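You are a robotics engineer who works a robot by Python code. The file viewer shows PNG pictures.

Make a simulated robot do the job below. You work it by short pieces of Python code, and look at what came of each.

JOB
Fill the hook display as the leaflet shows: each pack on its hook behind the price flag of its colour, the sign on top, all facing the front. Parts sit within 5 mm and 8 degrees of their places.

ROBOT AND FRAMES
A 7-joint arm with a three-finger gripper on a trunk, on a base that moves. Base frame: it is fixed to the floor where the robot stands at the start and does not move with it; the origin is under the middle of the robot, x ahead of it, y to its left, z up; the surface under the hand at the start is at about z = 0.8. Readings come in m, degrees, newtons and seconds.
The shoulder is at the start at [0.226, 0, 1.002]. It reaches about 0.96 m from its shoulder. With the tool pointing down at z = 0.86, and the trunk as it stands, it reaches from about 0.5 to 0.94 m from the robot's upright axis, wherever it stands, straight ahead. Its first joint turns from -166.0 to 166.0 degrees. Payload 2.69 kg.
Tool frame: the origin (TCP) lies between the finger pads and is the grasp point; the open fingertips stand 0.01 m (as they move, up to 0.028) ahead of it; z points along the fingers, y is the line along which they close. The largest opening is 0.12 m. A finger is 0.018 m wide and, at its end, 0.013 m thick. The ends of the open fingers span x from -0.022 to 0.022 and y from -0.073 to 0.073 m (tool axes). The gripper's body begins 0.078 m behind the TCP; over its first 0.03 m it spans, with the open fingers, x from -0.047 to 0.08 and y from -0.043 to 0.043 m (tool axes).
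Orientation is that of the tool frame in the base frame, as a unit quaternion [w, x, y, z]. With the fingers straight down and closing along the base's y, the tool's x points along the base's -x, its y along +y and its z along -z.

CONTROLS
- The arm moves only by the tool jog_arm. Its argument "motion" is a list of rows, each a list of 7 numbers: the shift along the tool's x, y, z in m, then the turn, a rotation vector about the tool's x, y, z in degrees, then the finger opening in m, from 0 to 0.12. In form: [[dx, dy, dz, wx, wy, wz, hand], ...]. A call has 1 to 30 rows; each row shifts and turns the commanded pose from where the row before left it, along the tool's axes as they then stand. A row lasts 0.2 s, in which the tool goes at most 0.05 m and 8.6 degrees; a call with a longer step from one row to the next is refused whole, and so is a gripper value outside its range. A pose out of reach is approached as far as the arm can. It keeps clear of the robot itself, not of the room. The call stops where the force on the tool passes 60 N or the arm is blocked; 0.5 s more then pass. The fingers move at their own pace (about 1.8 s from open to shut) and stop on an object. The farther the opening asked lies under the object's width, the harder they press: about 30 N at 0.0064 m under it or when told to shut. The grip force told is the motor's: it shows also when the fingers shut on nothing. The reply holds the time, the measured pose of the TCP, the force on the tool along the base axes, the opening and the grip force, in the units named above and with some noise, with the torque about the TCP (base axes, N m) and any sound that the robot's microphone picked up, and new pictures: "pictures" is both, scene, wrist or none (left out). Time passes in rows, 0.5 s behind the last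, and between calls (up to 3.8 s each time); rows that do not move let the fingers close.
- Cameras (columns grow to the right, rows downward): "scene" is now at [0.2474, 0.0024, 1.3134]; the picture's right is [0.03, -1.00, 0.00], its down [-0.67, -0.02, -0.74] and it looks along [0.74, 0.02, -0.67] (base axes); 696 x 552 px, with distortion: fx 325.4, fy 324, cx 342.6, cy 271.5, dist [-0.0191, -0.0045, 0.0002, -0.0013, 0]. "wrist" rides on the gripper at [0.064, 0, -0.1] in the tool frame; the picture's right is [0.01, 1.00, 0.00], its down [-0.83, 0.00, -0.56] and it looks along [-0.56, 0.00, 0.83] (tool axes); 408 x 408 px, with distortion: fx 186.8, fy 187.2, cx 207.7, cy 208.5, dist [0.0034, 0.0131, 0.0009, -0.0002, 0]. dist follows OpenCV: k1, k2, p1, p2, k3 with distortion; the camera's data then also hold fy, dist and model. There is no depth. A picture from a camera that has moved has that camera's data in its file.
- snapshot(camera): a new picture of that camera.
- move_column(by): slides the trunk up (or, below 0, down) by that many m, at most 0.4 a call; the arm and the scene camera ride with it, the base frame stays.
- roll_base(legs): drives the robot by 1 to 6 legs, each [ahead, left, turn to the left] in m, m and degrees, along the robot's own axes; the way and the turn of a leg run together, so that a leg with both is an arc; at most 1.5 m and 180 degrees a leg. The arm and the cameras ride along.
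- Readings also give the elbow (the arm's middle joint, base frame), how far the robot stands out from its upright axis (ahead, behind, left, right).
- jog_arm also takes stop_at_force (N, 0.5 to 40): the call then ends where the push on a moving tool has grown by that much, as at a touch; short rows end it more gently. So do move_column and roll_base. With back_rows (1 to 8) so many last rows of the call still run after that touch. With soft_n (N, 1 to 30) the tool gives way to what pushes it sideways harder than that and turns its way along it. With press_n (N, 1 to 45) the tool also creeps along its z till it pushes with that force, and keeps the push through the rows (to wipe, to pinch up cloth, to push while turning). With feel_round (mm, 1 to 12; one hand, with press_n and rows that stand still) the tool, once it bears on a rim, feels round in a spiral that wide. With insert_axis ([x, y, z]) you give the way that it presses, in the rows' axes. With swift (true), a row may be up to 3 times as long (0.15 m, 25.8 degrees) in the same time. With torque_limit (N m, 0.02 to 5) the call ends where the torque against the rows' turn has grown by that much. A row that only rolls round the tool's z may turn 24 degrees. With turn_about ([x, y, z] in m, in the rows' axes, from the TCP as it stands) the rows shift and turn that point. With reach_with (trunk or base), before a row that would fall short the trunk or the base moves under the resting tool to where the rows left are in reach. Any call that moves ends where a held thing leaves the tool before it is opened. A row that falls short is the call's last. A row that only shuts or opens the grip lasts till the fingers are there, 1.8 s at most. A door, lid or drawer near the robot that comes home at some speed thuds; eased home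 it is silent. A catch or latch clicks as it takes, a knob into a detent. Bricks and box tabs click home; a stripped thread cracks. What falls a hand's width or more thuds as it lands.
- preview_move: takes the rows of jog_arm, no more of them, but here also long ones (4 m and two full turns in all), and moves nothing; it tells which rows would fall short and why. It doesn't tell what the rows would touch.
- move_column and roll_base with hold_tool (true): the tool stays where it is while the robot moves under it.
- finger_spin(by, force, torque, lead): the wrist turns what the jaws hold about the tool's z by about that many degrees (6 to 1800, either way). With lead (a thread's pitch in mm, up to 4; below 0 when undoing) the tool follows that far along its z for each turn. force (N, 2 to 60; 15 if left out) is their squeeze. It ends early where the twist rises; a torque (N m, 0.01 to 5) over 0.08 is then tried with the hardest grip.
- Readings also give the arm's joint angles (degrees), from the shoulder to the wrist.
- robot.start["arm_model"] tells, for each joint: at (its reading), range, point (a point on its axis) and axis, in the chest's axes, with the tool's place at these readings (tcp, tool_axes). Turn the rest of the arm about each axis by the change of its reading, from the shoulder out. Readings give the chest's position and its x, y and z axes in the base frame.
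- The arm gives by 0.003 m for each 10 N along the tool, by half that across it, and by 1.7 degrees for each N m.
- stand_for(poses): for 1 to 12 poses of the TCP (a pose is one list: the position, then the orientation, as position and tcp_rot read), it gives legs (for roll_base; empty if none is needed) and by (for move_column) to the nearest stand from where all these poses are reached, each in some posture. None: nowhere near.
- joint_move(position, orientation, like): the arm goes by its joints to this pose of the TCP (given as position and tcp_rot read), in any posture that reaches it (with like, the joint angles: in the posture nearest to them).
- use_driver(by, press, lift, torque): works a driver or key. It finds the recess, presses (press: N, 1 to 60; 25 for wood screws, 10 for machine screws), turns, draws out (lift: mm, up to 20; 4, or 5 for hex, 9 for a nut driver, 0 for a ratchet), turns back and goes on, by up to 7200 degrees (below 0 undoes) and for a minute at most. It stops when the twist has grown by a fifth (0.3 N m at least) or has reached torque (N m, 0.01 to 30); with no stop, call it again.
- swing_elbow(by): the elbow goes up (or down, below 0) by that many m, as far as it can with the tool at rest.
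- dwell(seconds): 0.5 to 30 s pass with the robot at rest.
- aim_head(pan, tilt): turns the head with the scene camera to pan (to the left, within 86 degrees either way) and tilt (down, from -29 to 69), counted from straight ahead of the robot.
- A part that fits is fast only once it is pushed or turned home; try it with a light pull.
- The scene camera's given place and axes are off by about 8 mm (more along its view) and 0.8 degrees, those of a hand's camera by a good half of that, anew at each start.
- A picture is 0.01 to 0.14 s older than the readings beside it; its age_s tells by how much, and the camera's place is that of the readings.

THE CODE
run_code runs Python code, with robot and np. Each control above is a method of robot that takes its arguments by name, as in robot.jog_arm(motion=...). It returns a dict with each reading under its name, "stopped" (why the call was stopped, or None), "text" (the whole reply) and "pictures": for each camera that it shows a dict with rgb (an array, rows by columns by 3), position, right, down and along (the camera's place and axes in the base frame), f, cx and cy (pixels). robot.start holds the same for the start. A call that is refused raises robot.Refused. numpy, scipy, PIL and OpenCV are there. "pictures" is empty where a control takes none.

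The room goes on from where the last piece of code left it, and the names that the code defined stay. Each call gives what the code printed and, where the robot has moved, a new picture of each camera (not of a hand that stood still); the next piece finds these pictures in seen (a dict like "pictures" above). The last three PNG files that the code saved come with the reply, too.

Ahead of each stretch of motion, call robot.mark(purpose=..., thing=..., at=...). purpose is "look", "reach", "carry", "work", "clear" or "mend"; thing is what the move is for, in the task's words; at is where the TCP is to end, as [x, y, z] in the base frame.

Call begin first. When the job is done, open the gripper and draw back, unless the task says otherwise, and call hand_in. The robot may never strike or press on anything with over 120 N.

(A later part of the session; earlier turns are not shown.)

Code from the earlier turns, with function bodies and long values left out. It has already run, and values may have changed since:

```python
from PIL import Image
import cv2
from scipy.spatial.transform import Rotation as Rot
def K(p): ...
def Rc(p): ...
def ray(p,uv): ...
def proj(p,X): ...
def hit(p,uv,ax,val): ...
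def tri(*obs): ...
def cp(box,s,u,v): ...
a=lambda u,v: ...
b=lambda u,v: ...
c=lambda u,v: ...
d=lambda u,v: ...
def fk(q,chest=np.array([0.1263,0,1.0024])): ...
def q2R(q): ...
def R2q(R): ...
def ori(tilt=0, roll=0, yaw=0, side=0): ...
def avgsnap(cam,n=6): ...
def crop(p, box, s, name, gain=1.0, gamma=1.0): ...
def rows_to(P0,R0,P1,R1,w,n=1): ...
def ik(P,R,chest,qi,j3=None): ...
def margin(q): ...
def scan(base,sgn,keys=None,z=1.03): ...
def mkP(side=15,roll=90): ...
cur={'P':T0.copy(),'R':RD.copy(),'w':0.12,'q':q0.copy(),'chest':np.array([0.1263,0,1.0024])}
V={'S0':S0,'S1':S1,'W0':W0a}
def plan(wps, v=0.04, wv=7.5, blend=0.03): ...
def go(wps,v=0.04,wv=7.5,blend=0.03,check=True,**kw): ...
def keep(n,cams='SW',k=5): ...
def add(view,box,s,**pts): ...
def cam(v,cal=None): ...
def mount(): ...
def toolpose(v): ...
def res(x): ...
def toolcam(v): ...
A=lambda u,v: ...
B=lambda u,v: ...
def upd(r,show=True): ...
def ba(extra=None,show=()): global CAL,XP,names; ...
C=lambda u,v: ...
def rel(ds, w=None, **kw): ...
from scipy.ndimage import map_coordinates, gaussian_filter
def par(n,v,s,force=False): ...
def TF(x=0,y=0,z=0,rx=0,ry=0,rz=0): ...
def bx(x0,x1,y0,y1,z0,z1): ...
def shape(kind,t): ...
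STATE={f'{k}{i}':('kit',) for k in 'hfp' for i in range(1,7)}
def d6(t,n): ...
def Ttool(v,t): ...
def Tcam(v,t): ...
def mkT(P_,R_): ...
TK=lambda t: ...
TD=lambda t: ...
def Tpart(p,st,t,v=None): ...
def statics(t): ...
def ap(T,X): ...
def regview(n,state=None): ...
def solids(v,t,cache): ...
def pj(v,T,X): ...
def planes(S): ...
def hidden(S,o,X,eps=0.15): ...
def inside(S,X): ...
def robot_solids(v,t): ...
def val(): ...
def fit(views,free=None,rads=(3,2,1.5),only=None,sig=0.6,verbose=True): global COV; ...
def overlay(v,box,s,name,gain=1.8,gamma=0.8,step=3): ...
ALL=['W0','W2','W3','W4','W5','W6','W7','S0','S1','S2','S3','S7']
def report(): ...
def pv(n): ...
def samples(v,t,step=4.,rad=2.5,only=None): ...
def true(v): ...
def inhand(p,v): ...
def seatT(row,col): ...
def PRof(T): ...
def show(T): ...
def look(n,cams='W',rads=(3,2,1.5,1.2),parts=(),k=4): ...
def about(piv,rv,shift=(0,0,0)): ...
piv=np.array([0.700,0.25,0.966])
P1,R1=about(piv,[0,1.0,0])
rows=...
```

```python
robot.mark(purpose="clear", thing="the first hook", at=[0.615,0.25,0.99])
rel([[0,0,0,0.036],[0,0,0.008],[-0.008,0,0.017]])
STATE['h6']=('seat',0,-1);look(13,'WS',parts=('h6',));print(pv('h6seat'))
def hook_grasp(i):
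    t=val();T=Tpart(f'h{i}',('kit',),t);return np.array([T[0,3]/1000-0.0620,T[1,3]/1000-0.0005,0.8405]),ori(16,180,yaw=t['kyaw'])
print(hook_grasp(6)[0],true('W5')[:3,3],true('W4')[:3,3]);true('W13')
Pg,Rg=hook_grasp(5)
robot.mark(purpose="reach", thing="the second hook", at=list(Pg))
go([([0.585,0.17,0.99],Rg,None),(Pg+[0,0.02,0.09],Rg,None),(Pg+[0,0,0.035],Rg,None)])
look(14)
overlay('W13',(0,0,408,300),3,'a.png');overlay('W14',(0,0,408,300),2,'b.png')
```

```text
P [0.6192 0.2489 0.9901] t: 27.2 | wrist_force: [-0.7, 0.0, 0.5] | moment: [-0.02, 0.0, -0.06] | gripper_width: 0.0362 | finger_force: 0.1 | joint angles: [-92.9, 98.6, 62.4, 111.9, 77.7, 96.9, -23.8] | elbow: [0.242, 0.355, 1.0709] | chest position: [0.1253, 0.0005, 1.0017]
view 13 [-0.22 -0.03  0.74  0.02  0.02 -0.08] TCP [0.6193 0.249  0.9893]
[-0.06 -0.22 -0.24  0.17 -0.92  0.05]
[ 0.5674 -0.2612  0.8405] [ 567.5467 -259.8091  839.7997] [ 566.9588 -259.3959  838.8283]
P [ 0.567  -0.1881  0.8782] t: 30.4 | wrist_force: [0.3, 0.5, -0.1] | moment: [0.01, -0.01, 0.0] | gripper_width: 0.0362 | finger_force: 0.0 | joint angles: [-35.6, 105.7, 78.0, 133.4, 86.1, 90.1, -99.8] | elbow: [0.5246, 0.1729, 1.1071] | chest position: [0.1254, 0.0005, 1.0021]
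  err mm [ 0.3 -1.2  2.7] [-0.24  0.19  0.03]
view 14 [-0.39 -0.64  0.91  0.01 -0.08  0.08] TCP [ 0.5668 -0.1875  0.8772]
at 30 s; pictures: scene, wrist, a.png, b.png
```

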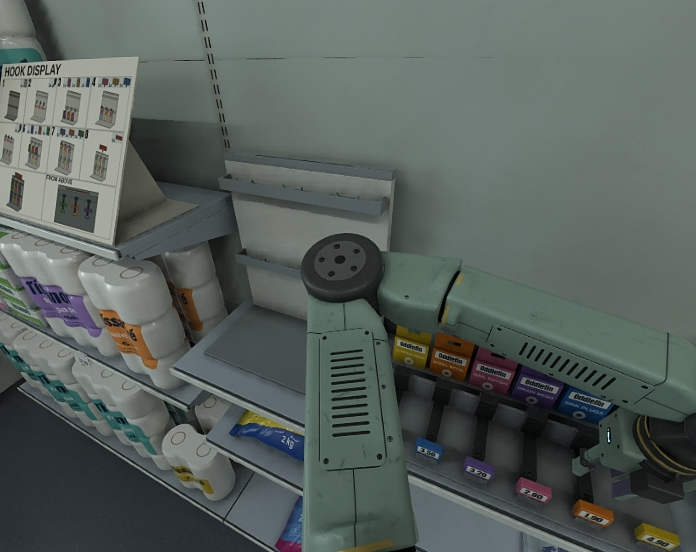

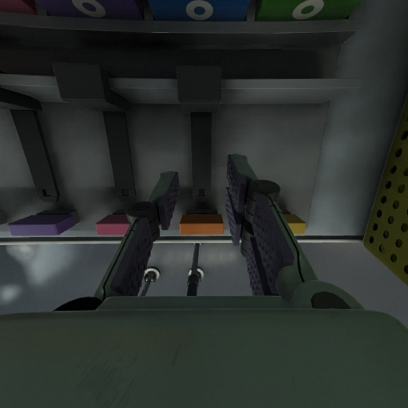

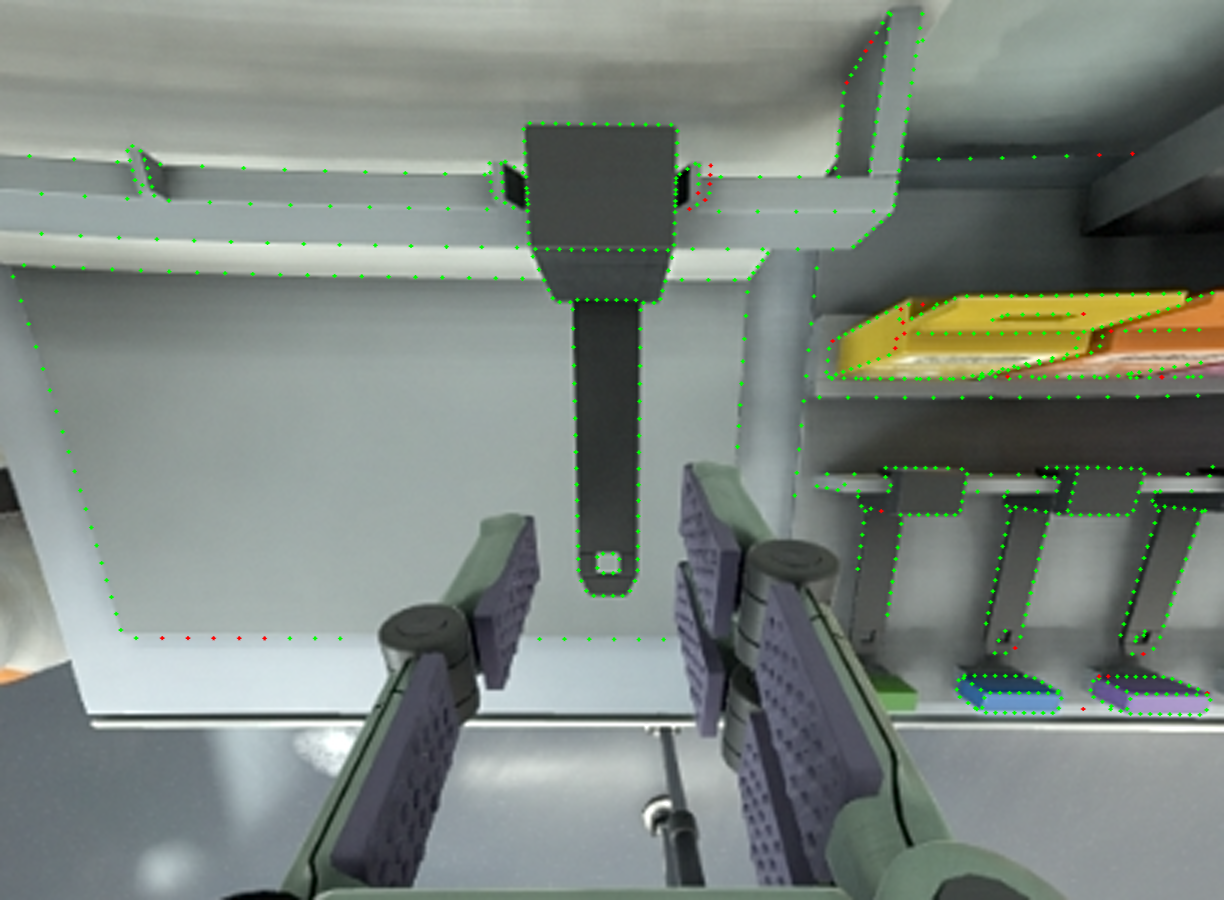

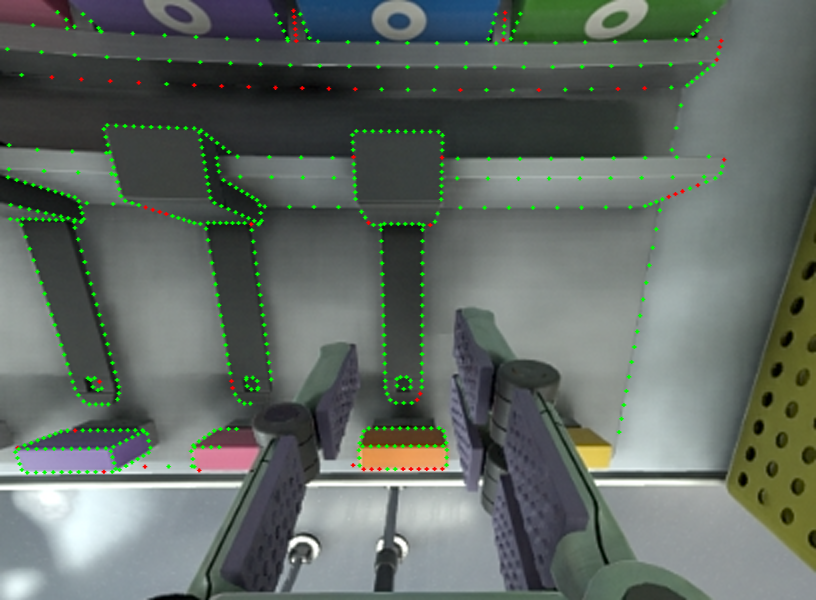

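```python
def hook_grasp(i):
    t=val();T=Tpart(f'h{i}',('kit',),t);return np.array([T[0,3]/1000-0.0620,T[1,3]/1000+0.0004,0.8402]),ori(16,180,yaw=t['kyaw'])
NV=[14]
def lk(cams='W',**kw):
    NV[0]+=1;look(NV[0],cams,**kw);return f'W{NV[0]}'
def grab(p,v,tag='hand'):
    t=val();STATE[p]=(tag,np.linalg.inv(Ttool(v,t))@Tpart(p,STATE[p],t))
def hook_take(i,row,col,name):
    Pg,Rg=hook_grasp(i);p=f'h{i}'
    rows=plan([(Pg,Rg,0.03)],v=0.015)+[[0,0,0,0,0,0,0.011]]*2
    upd(robot.jog_arm(motion=rows));cur['w']=0.011
    v=lk();grab(p,v);assert abs(cur['gw']-0.018)<0.0015
    Pt,Rt=PRof(seatT(row,col)@TF(ry=.1)@np.linalg.inv(STATE[p][1]));P0=cur['P'].copy()
    robot.mark(purpose="carry", thing=name, at=list(Pt))
    go([(P0+[0,0,0.022],None,None)],v=0.011)
    zc=Pt[2]+0.045
    go([(P0+[0,0,0.09],None,None),([0.555,0.16,zc],Rt,None),([0.575,Pt[1]-0.01,zc],Rt,None),(Pt+[-0.004,0,0.024],Rt,None)])
    v=lk();print(show(np.linalg.inv(seatT(row,col))@Tpart(p,STATE[p],val(),v)));return v
v=hook_take(5,0,0,"the second hook, to the lower rail's middle seat")
overlay(v,(0,0,408,300),3,'a.png')
```

```text
P [ 0.566  -0.186   0.8415] t: 32.7 | wrist_force: [0.9, 0.3, -0.4] | mean force: [0.06, -0.24, 0.25] | moment: [0.0, 0.0, -0.01] | gripper_width: 0.018 | finger_force: 29.5 | joint angles: [-35.3, 104.0, 83.5, 135.4, 91.5, 87.7, -101.7] | elbow: [0.5283, 0.1746, 1.0909] | chest position: [0.1253, 0.0005, 1.0021]
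view 15 [ 0.09 -0.4   0.09 -0.03  0.05 -0.03] TCP [ 0.5662 -0.1857  0.8414]
P [ 0.5658 -0.1846  0.8632] t: 33.9 | wrist_force: [-1.3, -0.1, -1.1] | moment: [-0.01, 0.06, -0.03] | gripper_width: 0.018 | finger_force: 29.9 | joint angles: [-35.8, 105.2, 80.2, 134.5, 88.2, 88.9, -100.5] | elbow: [0.5273, 0.1774, 1.1019] | chest position: [0.1252, 0.0005, 1.0021]
  err mm [-0.4  1.1 -0.3] 
P [0.619  0.353  0.9923] t: 37.9 | wrist_force: [-0.6, -0.4, -1.4] | moment: [0.0, -0.01, 0.0] | gripper_width: 0.018 | finger_force: 30.0 | joint angles: [-95.9, 100.2, 66.6, 97.4, 77.8, 95.9, -6.2] | elbow: [0.2211, 0.3536, 1.0814] | chest position: [0.126, 0.0011, 1.0036]
  err mm [-1.4 -2.3  0.7] [ 0.02 -0.24 -0.02]
view 16 [ 0.49 -0.01  0.93 -0.01 -0.13 -0.04] TCP [0.6195 0.353  0.9915]
[-4.75 -2.21 23.83  0.1   0.52 -0.49]
at 38 s; pictures: scene, wrist, a.png
```

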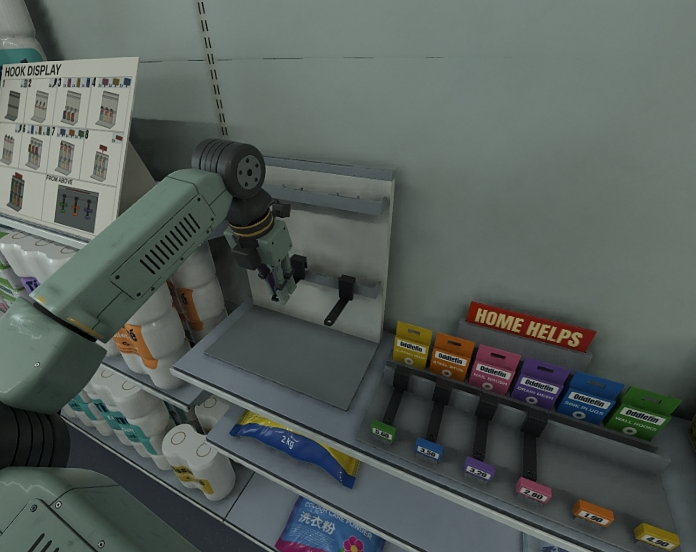

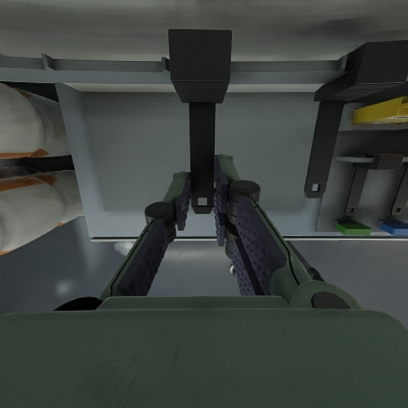

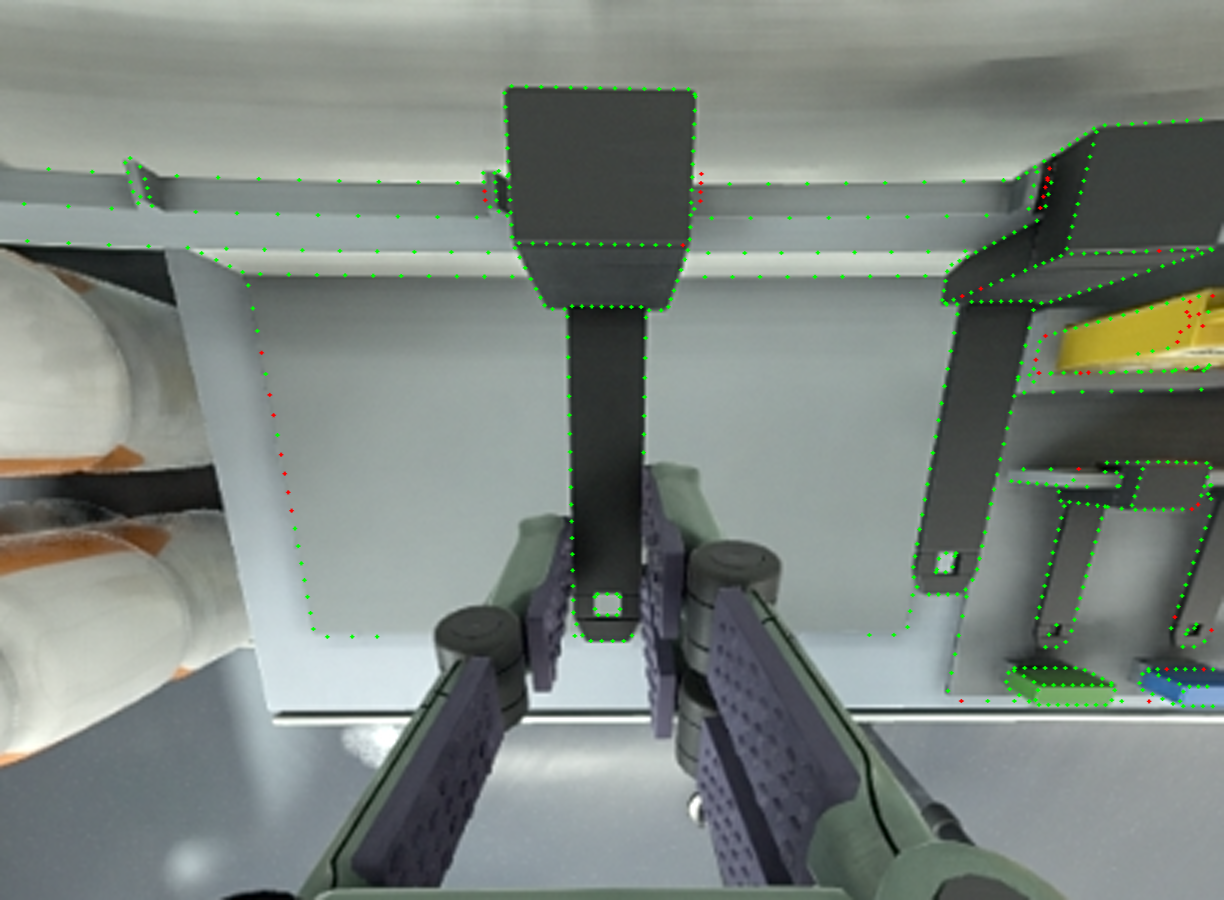

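```python
ALL+=['W8','W9','W13','S13','W14','W15','W16']
fit(ALL,rads=(1.5,1.2),verbose=False);report()
def hook_err(p,row,col,v): return show(np.linalg.inv(seatT(row,col))@Tpart(p,STATE[p],val(),v))
def hook_to(p,row,col,v,offs,**kw):
    true(v);Hi=np.linalg.inv(inhand(p,v))
    wps=[PRof(seatT(row,col)@TF(x,0,z,ry=.1)@Hi)+(None,) for x,z in offs]
    go(wps,v=0.004,blend=0.001,**kw);v=lk();print(hook_err(p,row,col,v));return v
print(hook_err('h5',0,0,v))
v=hook_to('h5',0,0,v,[(0.5,16),(0.5,9),(0.2,-0.8)],stop_at_force=8)
overlay(v,(0,0,408,300),3,'a.png')
```

```text
kx=637.05(0.33), ky=-75.42(0.30), kyaw=0.50(0.05), tz=801.34(0.62), tx0=-127.00(0.18), tw=456.43(0.38), rt=5.56(0.05), krw=440.06(0.41), krz=845.83(0.62), kp=74.15(0.10), hw=27.70(0.05), hd=19.12(0.04), ht=9.14(0.14), hp=8.67(0.07), hph=43.30(0.18), hbz=40.23(0.11), hbt=3.42(0.08), hbw=17.82(0.05), hbl=79.71(0.11), hox=69.97(0.11), hos=6.80(0.11), htw=11.45(0.32), htg=4.06(0.23), htl=12.61(0.98), hgap=9.42(0.20), fx=-107.30(0.23), fz=837.50(0.62), ft=10.82(0.07), fw=39.50(0.12), fh=23.19(0.16), px=59.83(0.25), pw=65.96(0.11), pt=16.67(0.17), pz=913.09(0.63), phh=37.84(0.20), pht=2.91(0.12), ps0=9.58(0.24), psh=9.50(0.29), psw=23.88(0.36), wx=43.02(0.09), wt=6.89(0.08), wz=816.88(0.64), ww=456.65(0.46), sx=121.14(0.89), sz=953.91(0.82), sw=199.28(0.75), st=3.99(0.28), sh=60.00(0.01), shz=908.00(4.00), shx=-9.00(3.00), shw=214.00(6.00), dx=726.52(0.44), dy=355.13(0.40), dyaw=0.52(0.05), dw=337.04(0.41), dpl=177.12(0.24), dpz=803.61(0.65), dbt=21.18(0.70), dtz=1179.90(0.75), dcz=14.00(2.00), rx=-30.23(0.12), rw=328.81(0.53), rbw=5.72(0.07), rh=22.46(0.18), rz0=970.79(0.62), rz1=1141.08(0.74), dp=105.68(0.21), lg=14.76(0.13), lt=1.89(0.12), lh=5.91(0.25), lf=3.93(0.17), slw=204.00(3.00), slt=5.82(1.41), cW0=3.89(0.28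), cW1=2.03(0.38), cW2=-0.63(0.55), cW3=0.05(0.05), cW4=0.28(0.04), cW5=0.25(0.05), cS0=-3.05(0.66), cS1=1.49(0.87), cS2=-9.75(0.69), cS3=-0.63(0.08), cS4=-0.13(0.07), cS5=0.49(0.06)
[-4.96 -2.54 24.38  0.11  0.44 -0.48]
P [0.6262 0.3554 0.9659] t: 39.8 | wrist_force: [-2.8, -0.5, 1.7] | moment: [-0.02, -0.13, -0.02] | gripper_width: 0.018 | finger_force: 29.4 | joint angles: [-95.9, 98.2, 68.8, 98.6, 80.0, 93.7, -6.6] | elbow: [0.2222, 0.3578, 1.0665] | chest position: [0.1257, 0.0011, 1.0037]
  err mm [ 1.8  0.3 -0.4] [ 0.07  0.08 -0.03]
view 17 [-1.07 -0.13 -0.07  0.05 -0.05  0.04] TCP [0.625  0.3556 0.9656]
[ 0.68  0.48 -1.38  0.14 -0.11 -0.01]
at 40 s; pictures: scene, wrist, a.png
```

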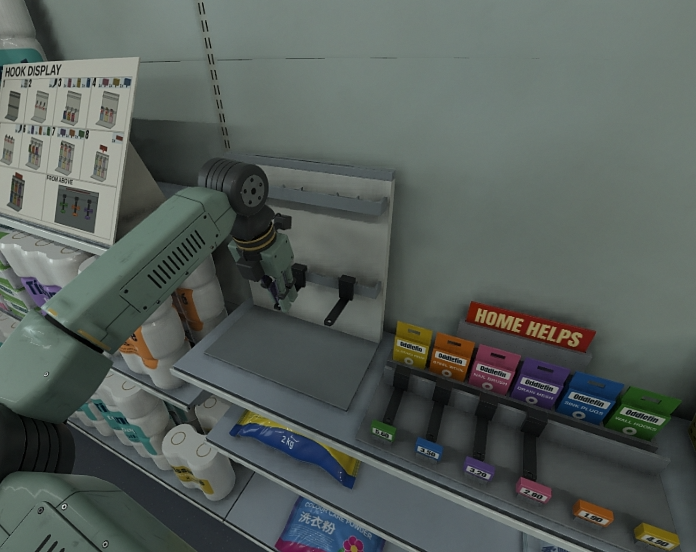

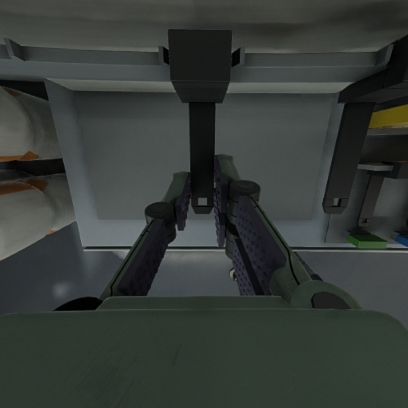

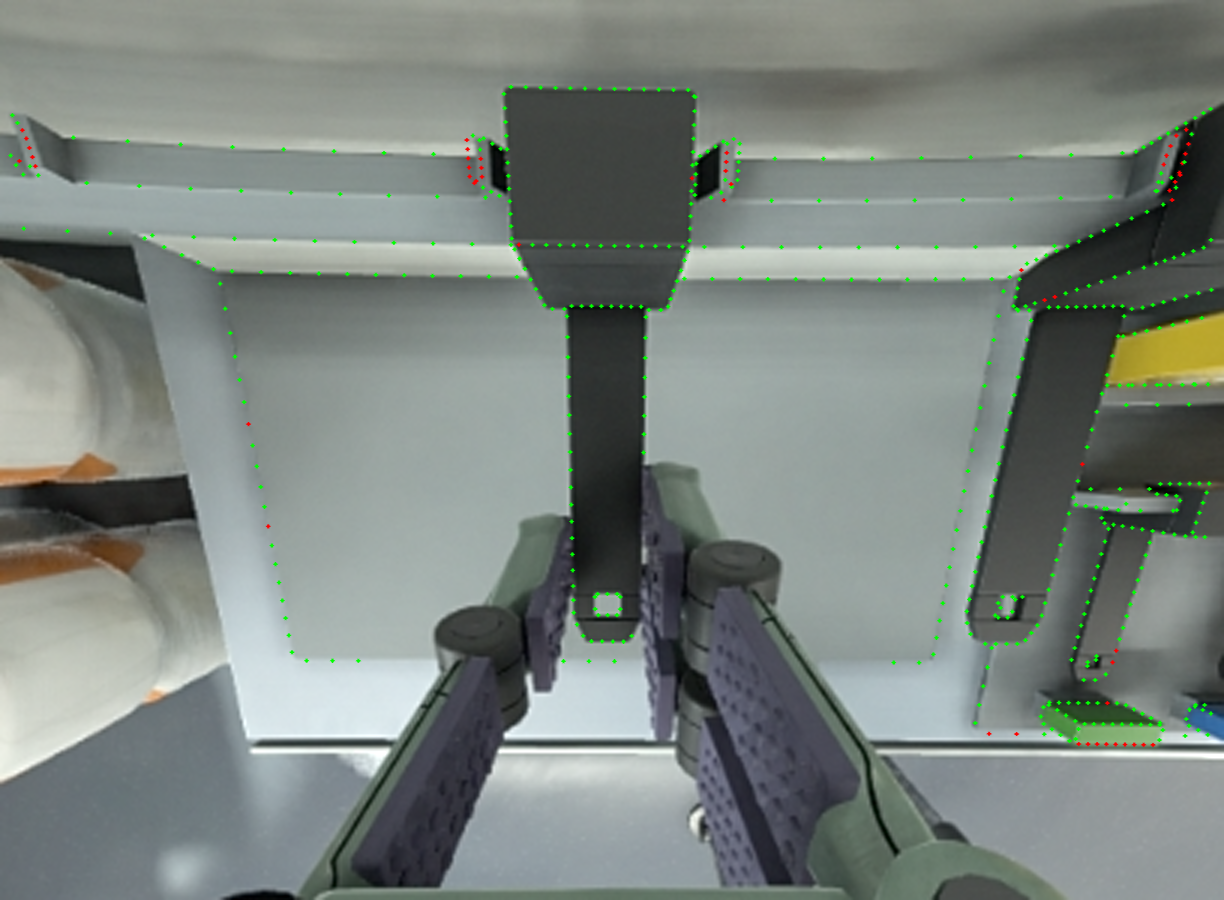

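```python
def mcam(v):
    T=Tcam(v,val());q=dict(V[v]);q['position']=T[:3,3]/1000;q['right'],q['down'],q['along']=T[:3,:3].T;return q
e=hit(mcam('S7'),cp((0,0),2,340,737),2,0.8);print('shelf end',e,[hit(mcam('S7'),cp((0,0),2,*uv),1,e[1]) for uv in [(229,490),(278,113)]])
def hook_release(p,row,col,name):
    robot.mark(purpose="clear", thing=name, at=list(cur['P']+[-0.008,0,0.025]))
    rel([[0,0,0,0.036],[0,0,0.008],[-0.008,0,0.017]])
    STATE[p]=('seat',row,col);v=lk('WS',parts=(p,));ALL.extend([v,'S'+v[1:]]);print(p,pv(p+'seat'));return v
def hook_reach(i,name):
    Pg,Rg=hook_grasp(i);P0=cur['P'].copy()
    robot.mark(purpose="reach", thing=name, at=list(Pg))
    go([([0.57,P0[1]-0.025,P0[2]+0.01],Rg,None),([0.56,0.17,P0[2]],Rg,None),(Pg+[0,0.01,0.09],Rg,None),(Pg+[0,0,0.03],Rg,None)])
    return lk()
v1=hook_release('h5',0,0,"the second hook")
hook_reach(4,"the third hook")
v=hook_take(4,0,1,"the third hook, to the lower rail's left seat")
overlay(v,(0,0,408,300),3,'a.png')
```

```text
shelf end [0.4859 0.5536 0.8   ] [array([0.4867, 0.5536, 1.0903]), array([0.6261, 0.5536, 1.3393])]
P [0.617  0.3572 0.9886] t: 41.3 | wrist_force: [-0.9, -0.7, 0.0] | moment: [0.0, -0.03, -0.01] | gripper_width: 0.0362 | finger_force: 0.1 | joint angles: [-96.4, 99.9, 66.7, 97.5, 78.0, 95.5, -6.1] | elbow: [0.2183, 0.3548, 1.0796] | chest position: [0.1259, 0.0011, 1.0036]
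view 18 [ 0.5   0.18 -1.4   0.03  0.01  0.03] TCP [0.6171 0.3571 0.9901]
h5 [-0.21  0.99 -0.16  0.04 -1.04 -0.09]
P [ 0.5646 -0.1146  0.8717] t: 44.7 | wrist_force: [-0.1, -0.1, 0.2] | moment: [0.0, -0.01, -0.01] | gripper_width: 0.0362 | finger_force: 0.1 | joint angles: [-51.1, 107.5, 76.7, 139.7, 84.4, 85.1, -91.7] | elbow: [0.4654, 0.2421, 1.1185] | chest position: [0.1265, -0.0006, 1.0017]
  err mm [-1.4 -2.5  1.5] [-0.04  0.27  0.03]
view 19 [ 0.43  0.24 -0.49 -0.09  0.03  0.06] TCP [ 0.5649 -0.115   0.8723]
P [ 0.5659 -0.1102  0.84  ] t: 47.1 | wrist_force: [-0.4, 0.5, 0.3] | mean force: [0.01, -0.03, 0.23] | moment: [0.02, -0.01, 0.01] | gripper_width: 0.0179 | finger_force: 29.9 | joint angles: [-51.1, 105.9, 82.1, 141.4, 89.9, 82.9, -92.9] | elbow: [0.4725, 0.2469, 1.107] | chest position: [0.1266, -0.0006, 1.0017]
view 20 [ 0.12  0.37 -0.27  0.03  0.01  0.03] TCP [ 0.566  -0.1105  0.8403]
P [ 0.5658 -0.1107  0.8615] t: 48.4 | wrist_force: [-2.5, -0.4, -1.9] | moment: [0.01, 0.13, 0.04] | gripper_width: 0.0179 | finger_force: 29.7 | joint angles: [-51.6, 107.1, 78.4, 140.2, 85.9, 84.2, -91.5] | elbow: [0.4659, 0.2473, 1.115] | chest position: [0.1265, -0.0006, 1.0017]
  err mm [-0.2 -0.1 -0.8] 
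P [0.6184 0.4645 0.9897] t: 52.8 | wrist_force: [-0.1, 0.4, 0.1] | moment: [0.01, 0.05, 0.0] | gripper_width: 0.0179 | finger_force: 29.5 | joint angles: [-92.5, 99.6, 68.4, 76.6, 81.7, 98.1, 11.8] | elbow: [0.2399, 0.3549, 1.0753] | chest position: [0.1264, -0.0006, 1.0016]
  err mm [-1.3  2.1 -0.4] [ 0.1  -0.45 -0.14]
view 21 [0.49 0.3  0.28 0.   0.01 0.05] TCP [0.619  0.4642 0.9896]
[-4.86  2.89 24.78  0.29  0.11 -0.4 ]
at 53 s; pictures: scene, wrist, a.png
```

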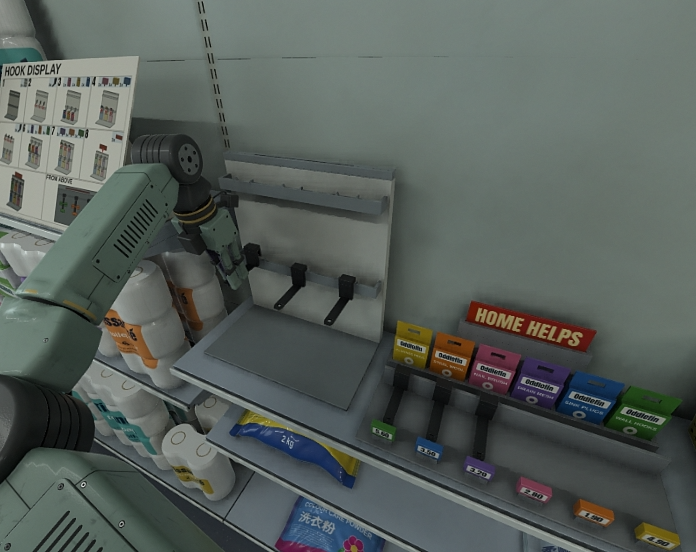

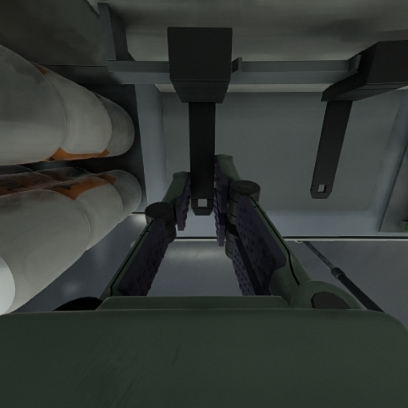

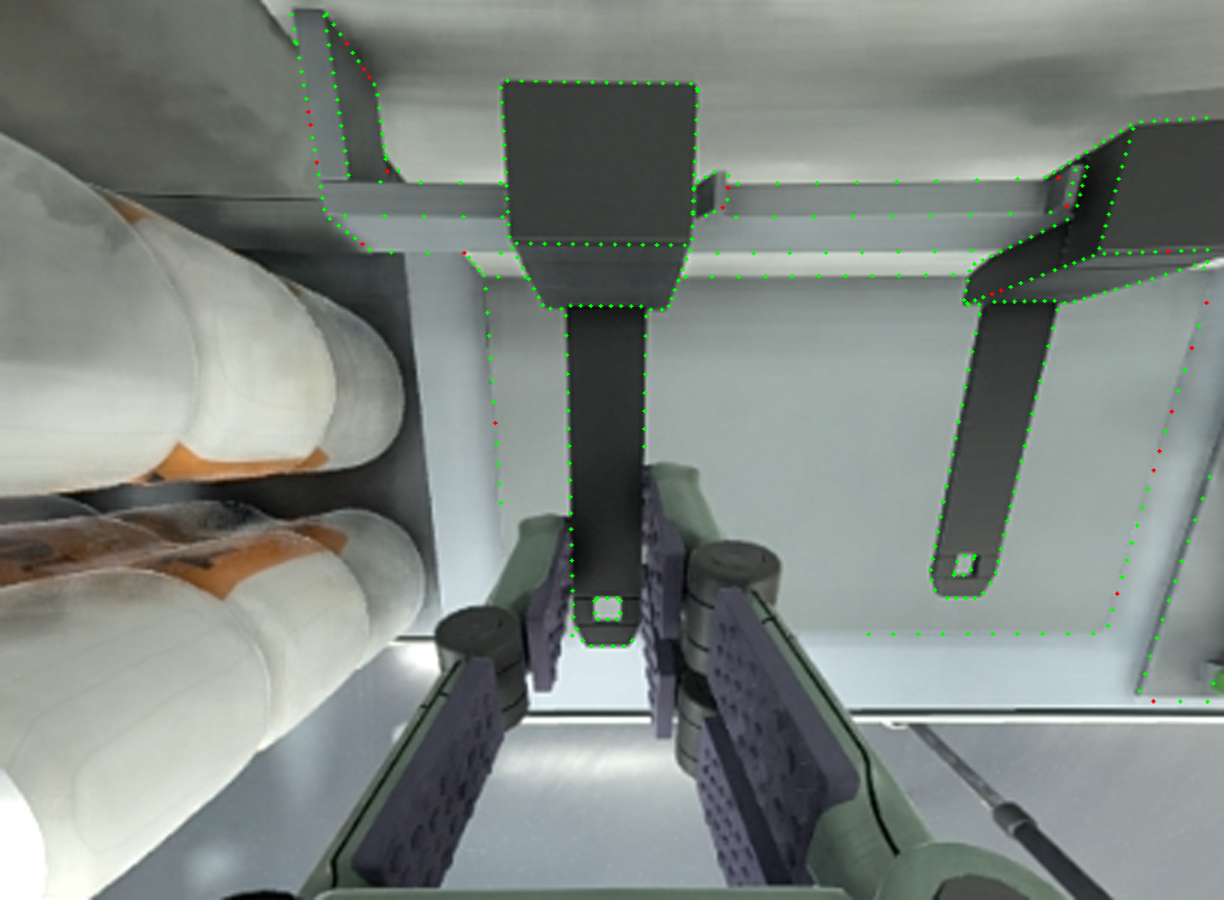

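```python
ALL+=['W19','W21'];fit(ALL,rads=(1.5,1.2),verbose=False)
print(hook_err('h4',0,1,v))
v=hook_to('h4',0,1,v,[(0.5,16),(0.5,9),(0.2,-0.5)],stop_at_force=8)
overlay(v,(0,0,408,300),3,'a.png')
```

```text
[-5.24  3.45 25.85  0.32 -0.05 -0.38]
P [0.623  0.4591 0.9659] t: 54.9 | wrist_force: [-2.9, -0.9, 1.2] | moment: [0.02, -0.08, 0.0] | gripper_width: 0.0179 | finger_force: 30.1 | joint angles: [-92.9, 97.4, 69.7, 79.0, 82.7, 96.0, 10.2] | elbow: [0.2434, 0.3561, 1.0593] | chest position: [0.1264, -0.0006, 1.0016]
  err mm [-1.1 -1.5  2. ] [-0.34 -0.29  0.01]
view 22 [ 0.74 -0.74  1.21  0.11  0.03  0.02] TCP [0.6241 0.4601 0.9649]
[ 0.69 -0.38  0.07 -0.27  0.45  0.03]
at 55 s; pictures: scene, wrist, a.png
```

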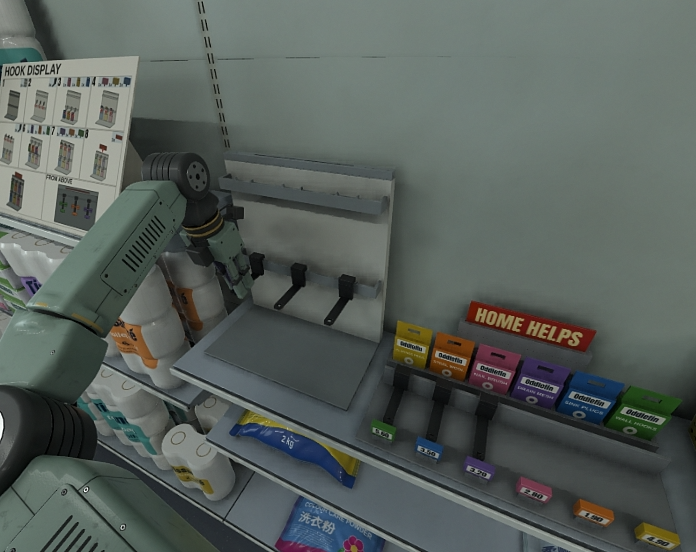

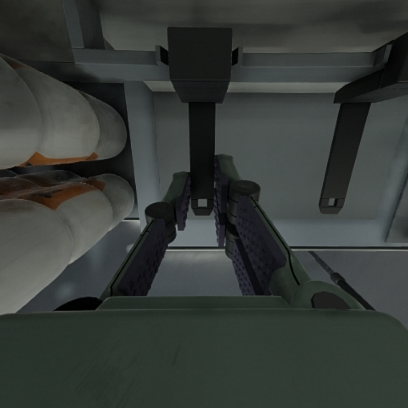

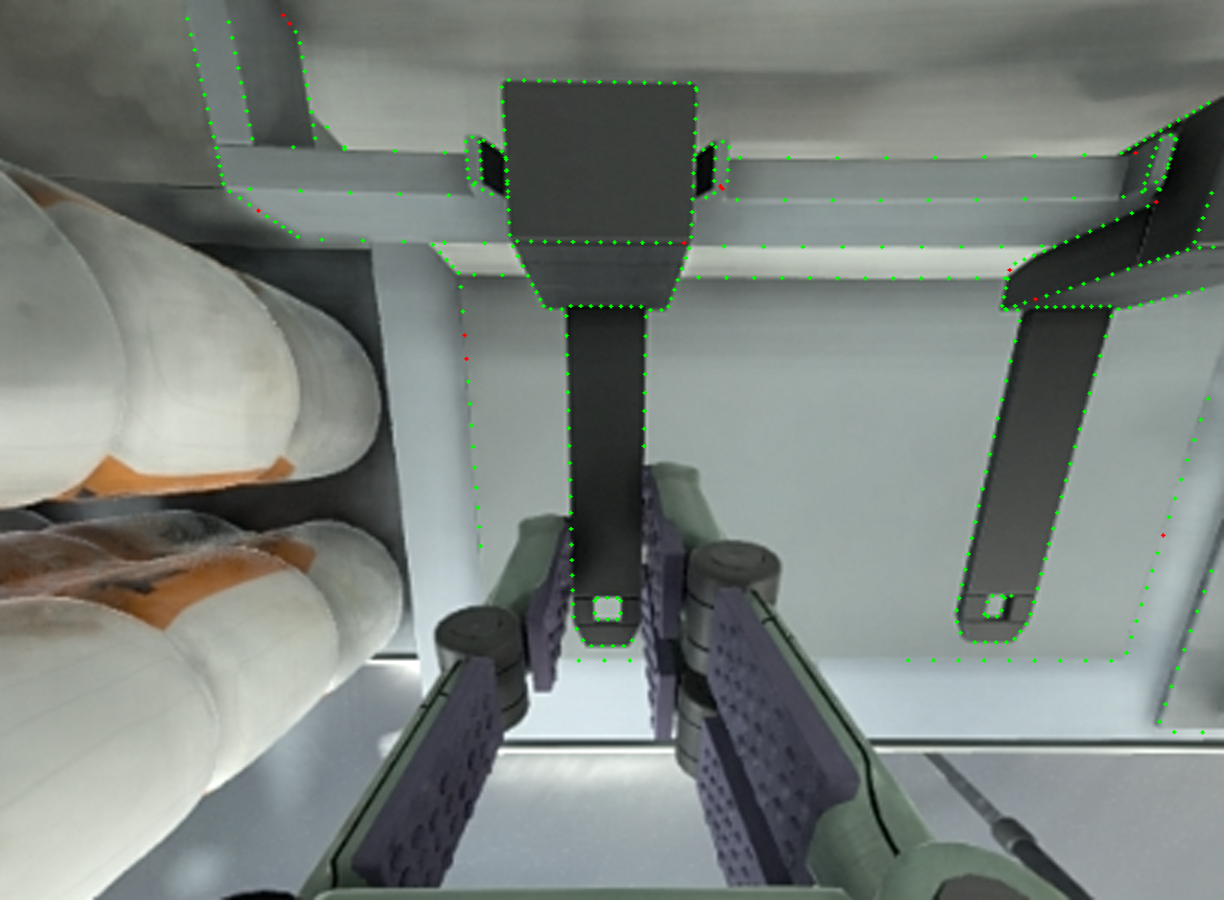

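```python
def fit_quad(p,q):
    im=p['rgb'].astype(np.float32).mean(2);lines=[];q=np.array(q,float);cen=q.mean(0)
    for i in range(4):
        a_,b_=q[i],q[(i+1)%4];tg=(b_-a_)/np.linalg.norm(b_-a_);n=np.array([tg[1],-tg[0]]);n*=np.sign(n@((a_+b_)/2-cen));pts=[]
        for s_ in np.linspace(.1,.9,40):
            ss=np.arange(-2.5,2.51,.1);P_=a_+(b_-a_)*s_+ss[:,None]*n;pr=map_coordinates(im,[P_[:,1],P_[:,0]],order=1)
            mid=(pr[-1]+np.median(im[int(cen[1])-8:int(cen[1])+12,int(cen[0])-8:int(cen[0])+8]))/2;k=np.where(pr<mid)[0][-1];pts.append(P_[k]+n*.05)
        pts=cv2.undistortPoints(np.array(pts)[:,None],K(p),np.array(p['dist']),P=K(p))[:,0];m=pts.mean(0);nn=np.linalg.svd(pts-m)[2][1];lines.append(np.r_[nn,-nn@m])
    c_=np.array([np.cross(lines[i-1],lines[i]) for i in range(4)]);return c_[:,:2]/c_[:,2:]
outs=[]
for nm,q in (('S7',[cp((0,0),2,*u) for u in [(116,368),(197,384),(188,466),(108,441)]]),('S1',[cp((0,0),2,*u) for u in [(305,448),(371,467),(351,540),(289,512)]])):
    p=V[nm];c_=fit_quad(p,q);Hh=cv2.getPerspectiveTransform(np.float32([[0,0],[340,0],[340,196],[0,196]]),np.float32(c_))
    g=np.stack(np.meshgrid(np.arange(-10,350,1/3),np.arange(-10,206,1/3)),-1);u=cv2.perspectiveTransform(g.reshape(-1,1,2),Hh)[:,0]
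    n_=np.c_[(u[:,0]-p['cx'])/p['f'],(u[:,1]-p['cy'])/p['fy'],np.ones(len(u))];u=pj(nm,np.eye(4),n_).reshape(g.shape).astype(np.float32)
    o=cv2.remap(p['rgb'].astype(np.float32),u[...,0],u[...,1],cv2.INTER_CUBIC);outs.append(o)
    ys=g[:,0,1];bg=np.median(o[(ys>160)&(ys<185)][:,100:900].reshape(-1,3),0)
    for xc in (64,170,276):
        xs=g[0,:,0];m=(abs(xs-xc)>14)&(abs(xs-xc)<30);m2=abs(xs-xc)<16
        ch=lambda a:np.linalg.norm((a-a.mean(-1,keepdims=True))-(bg-bg.mean())*a.mean(-1,keepdims=True)/bg.mean(),axis=-1)
        pr=ch(o[:,m].mean(1));pr2=ch(o[:,m2].mean(1))
        def cen(pr,a,b):
            k=(ys>a)&(ys<b);w=np.maximum(pr[k]-.35*pr[k].max(),0);return round(float((w*ys[k]).sum()/w.sum()),1)
        print(nm,xc,'pack',cen(pr,75,113),'flag',cen(pr2,115,150),'sign',cen(pr,2,25) if xc==170 else '')
Image.fromarray(np.clip(np.vstack(outs)*2.2,0,255).astype(np.uint8)).save('a.png')
crop(V['S13'],(0,55,145,245),7,'b.png',1.5)
```

```text
S7 64 pack 94.8 flag 129.7 sign 
S7 170 pack 94.7 flag 129.7 sign 11.7
S7 276 pack 94.8 flag 129.6 sign 
S1 64 pack 93.9 flag 128.7 sign 
S1 170 pack 93.9 flag 129.1 sign 11.0
S1 276 pack 94.5 flag 128.9 sign
at 55 s; pictures: a.png, b.png
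```

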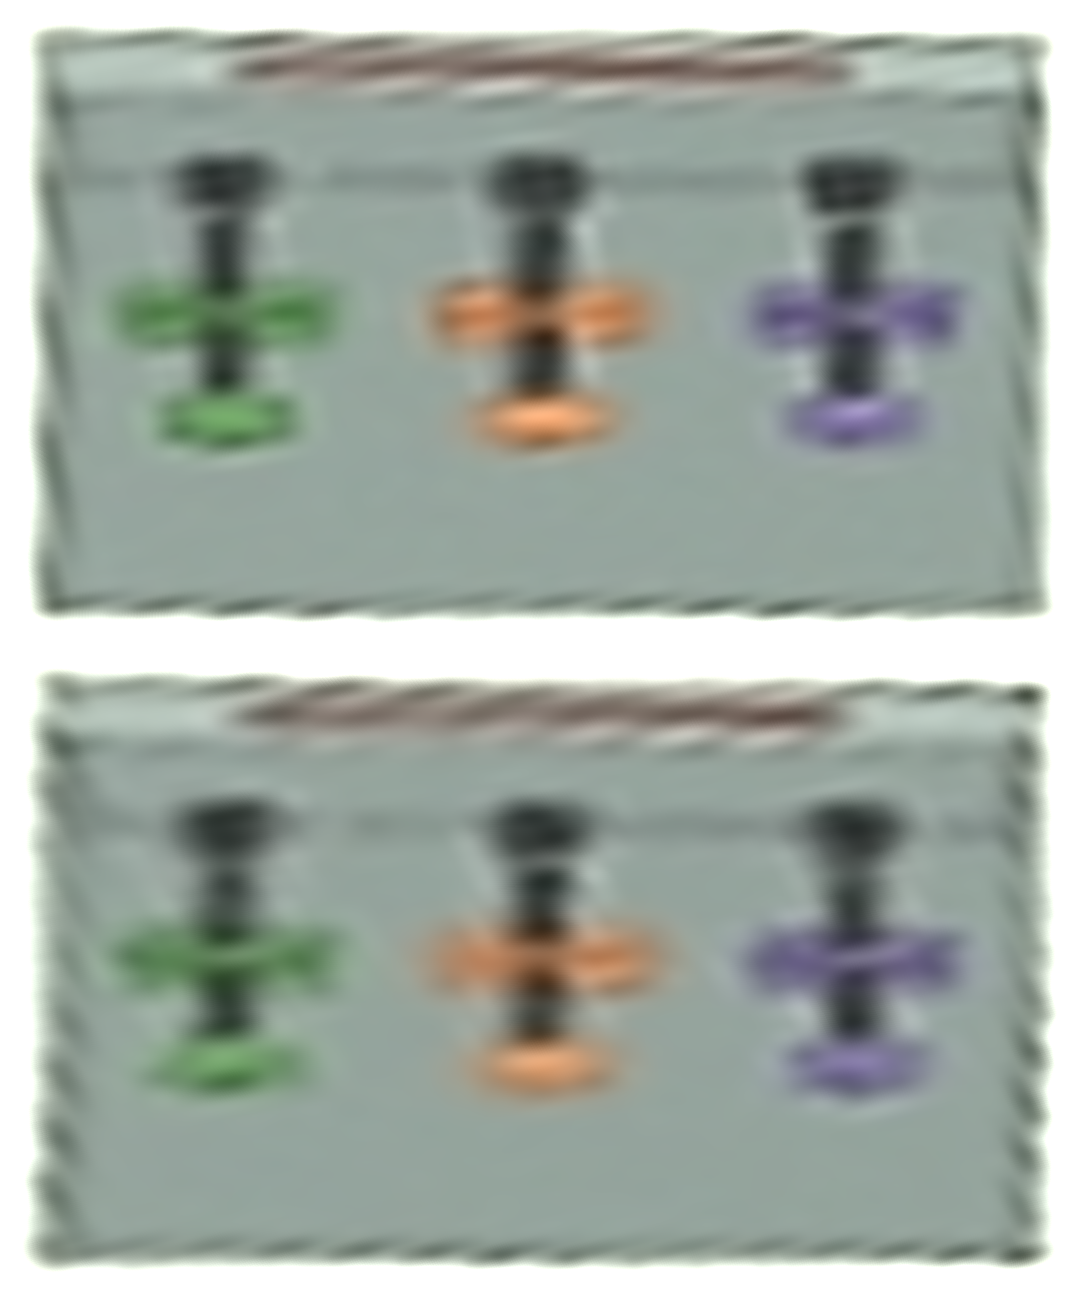

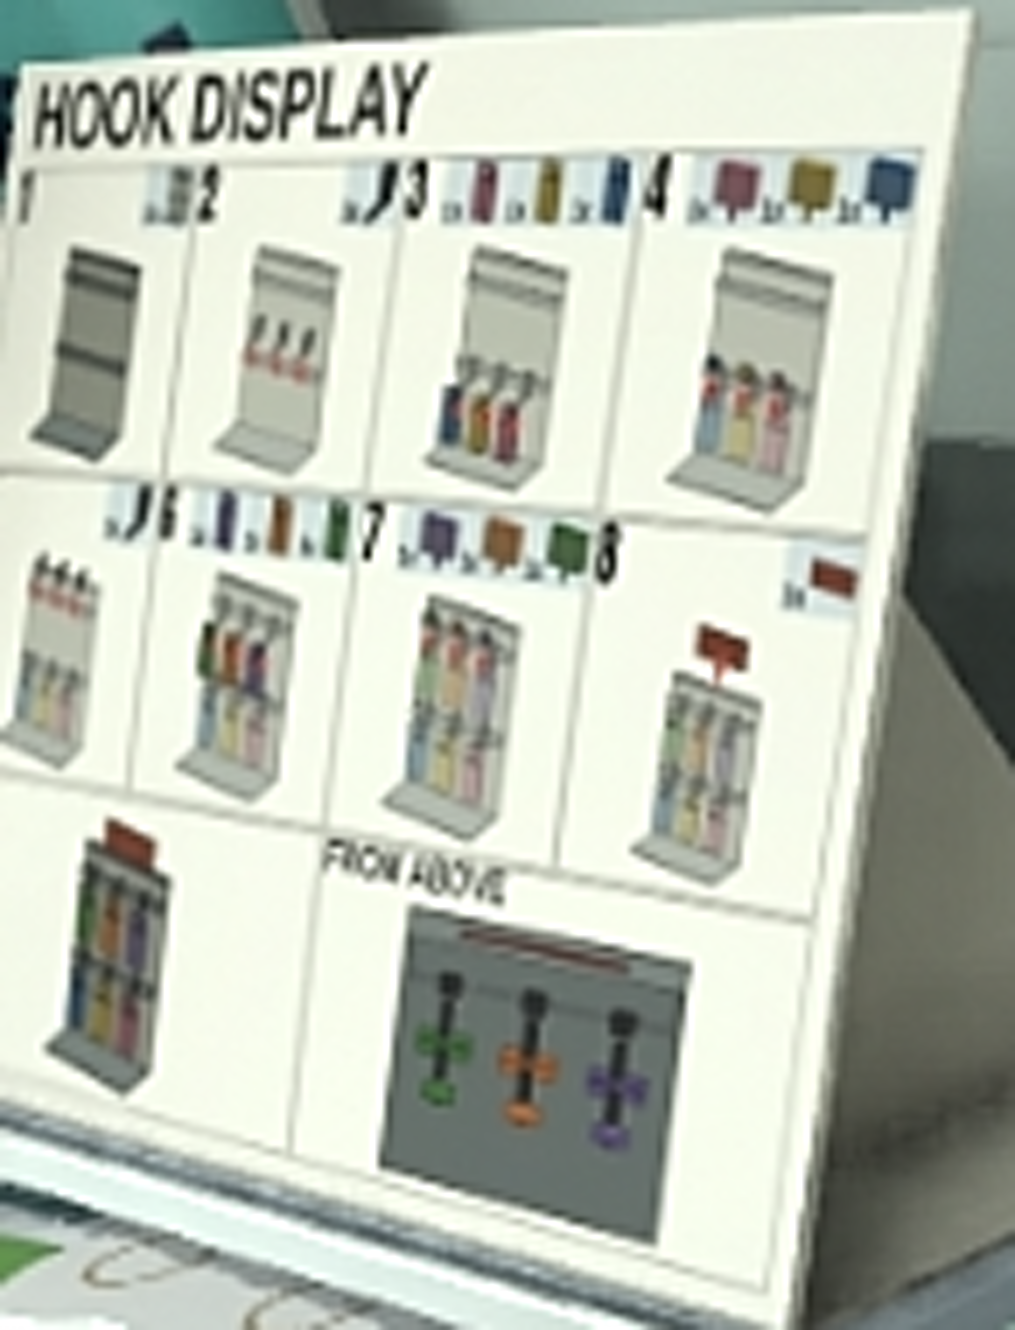

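```python
robot.mark(purpose="clear", thing="the third hook", at=list(cur['P']+[0,0,0.03]))
rel([[0,0,0,0.03]])
upd(robot.move_column(by=0.03))
STATE['h4']=('seat',0,1);v=lk('WS',parts=('h4',));ALL.extend([v,'S'+v[1:]]);print(pv('h4seat'))
LT=31.0;GY=0.9
def top_grasp(p,depth,side=0,dy=0):
    T=Tpart(p,('kit',),val());R_=ori(0,-90,yaw=val()['kyaw'],side=side)
    return (T[:3,3]+[0,dy,-depth]-R_@[0,GY,LT])/1000,R_
Pg,Rg=top_grasp('p5',8.5);print(Pg)
robot.mark(purpose="reach", thing="the blue pack", at=list(Pg))
go([([0.575,0.42,1.01],ori(14,-170),0.02),([0.59,0.15,1.01],ori(6,-120),0.02),(Pg+[-0.01,0.02,0.06],Rg,0.02),(Pg+[0,0,0.025],Rg,0.02)])
v=lk('WS');ALL.extend([v])
overlay(v,(0,0,408,300),3,'a.png')
```

```text
P [0.6246 0.4597 0.9654] t: 55.7 | wrist_force: [-0.4, 0.7, -0.9] | mean force: [-1.0, -0.3, 0.26] | moment: [0.02, 0.0, -0.01] | gripper_width: 0.0301 | finger_force: 0.0 | joint angles: [-92.8, 97.5, 69.8, 79.0, 82.8, 96.1, 10.1] | elbow: [0.2422, 0.358, 1.0593] | chest position: [0.1266, -0.0006, 1.0016]
P [0.6243 0.4597 0.9941] t: 56.7 | wrist_force: [0.4, -0.3, 1.0] | moment: [-0.01, 0.01, -0.04] | gripper_width: 0.0301 | finger_force: 0.0 | joint angles: [-92.7, 97.4, 69.7, 78.9, 83.0, 96.2, 10.1] | elbow: [0.2431, 0.3595, 1.0892] | chest position: [0.1261, 0.0006, 1.0311]
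view 23 [ 0.45 -0.11  0.75  0.04  0.07  0.08] TCP [0.6251 0.4598 0.9935]
[-0.17 -0.93 -0.06  0.08 -1.04 -0.06]
[ 0.6988 -0.1859  0.935 ]
P [ 0.6991 -0.1868  0.9624] t: 61.1 | wrist_force: [0.3, -0.5, 0.1] | moment: [0.02, 0.04, 0.03] | gripper_width: 0.0201 | finger_force: 0.1 | joint angles: [-29.2, 108.8, 82.2, 95.7, 70.2, 95.5, 20.4] | elbow: [0.5395, 0.1338, 1.1522] | chest position: [0.1259, 0.0005, 1.0314]
  err mm [ 0.3 -0.9  2.4] [-0.09  0.1   0.31]
view 24 [ 0.52 -0.62  0.24  0.04  0.06 -0.  ] TCP [ 0.6998 -0.1874  0.9622]
at 61 s; pictures: scene, wrist, a.png
```

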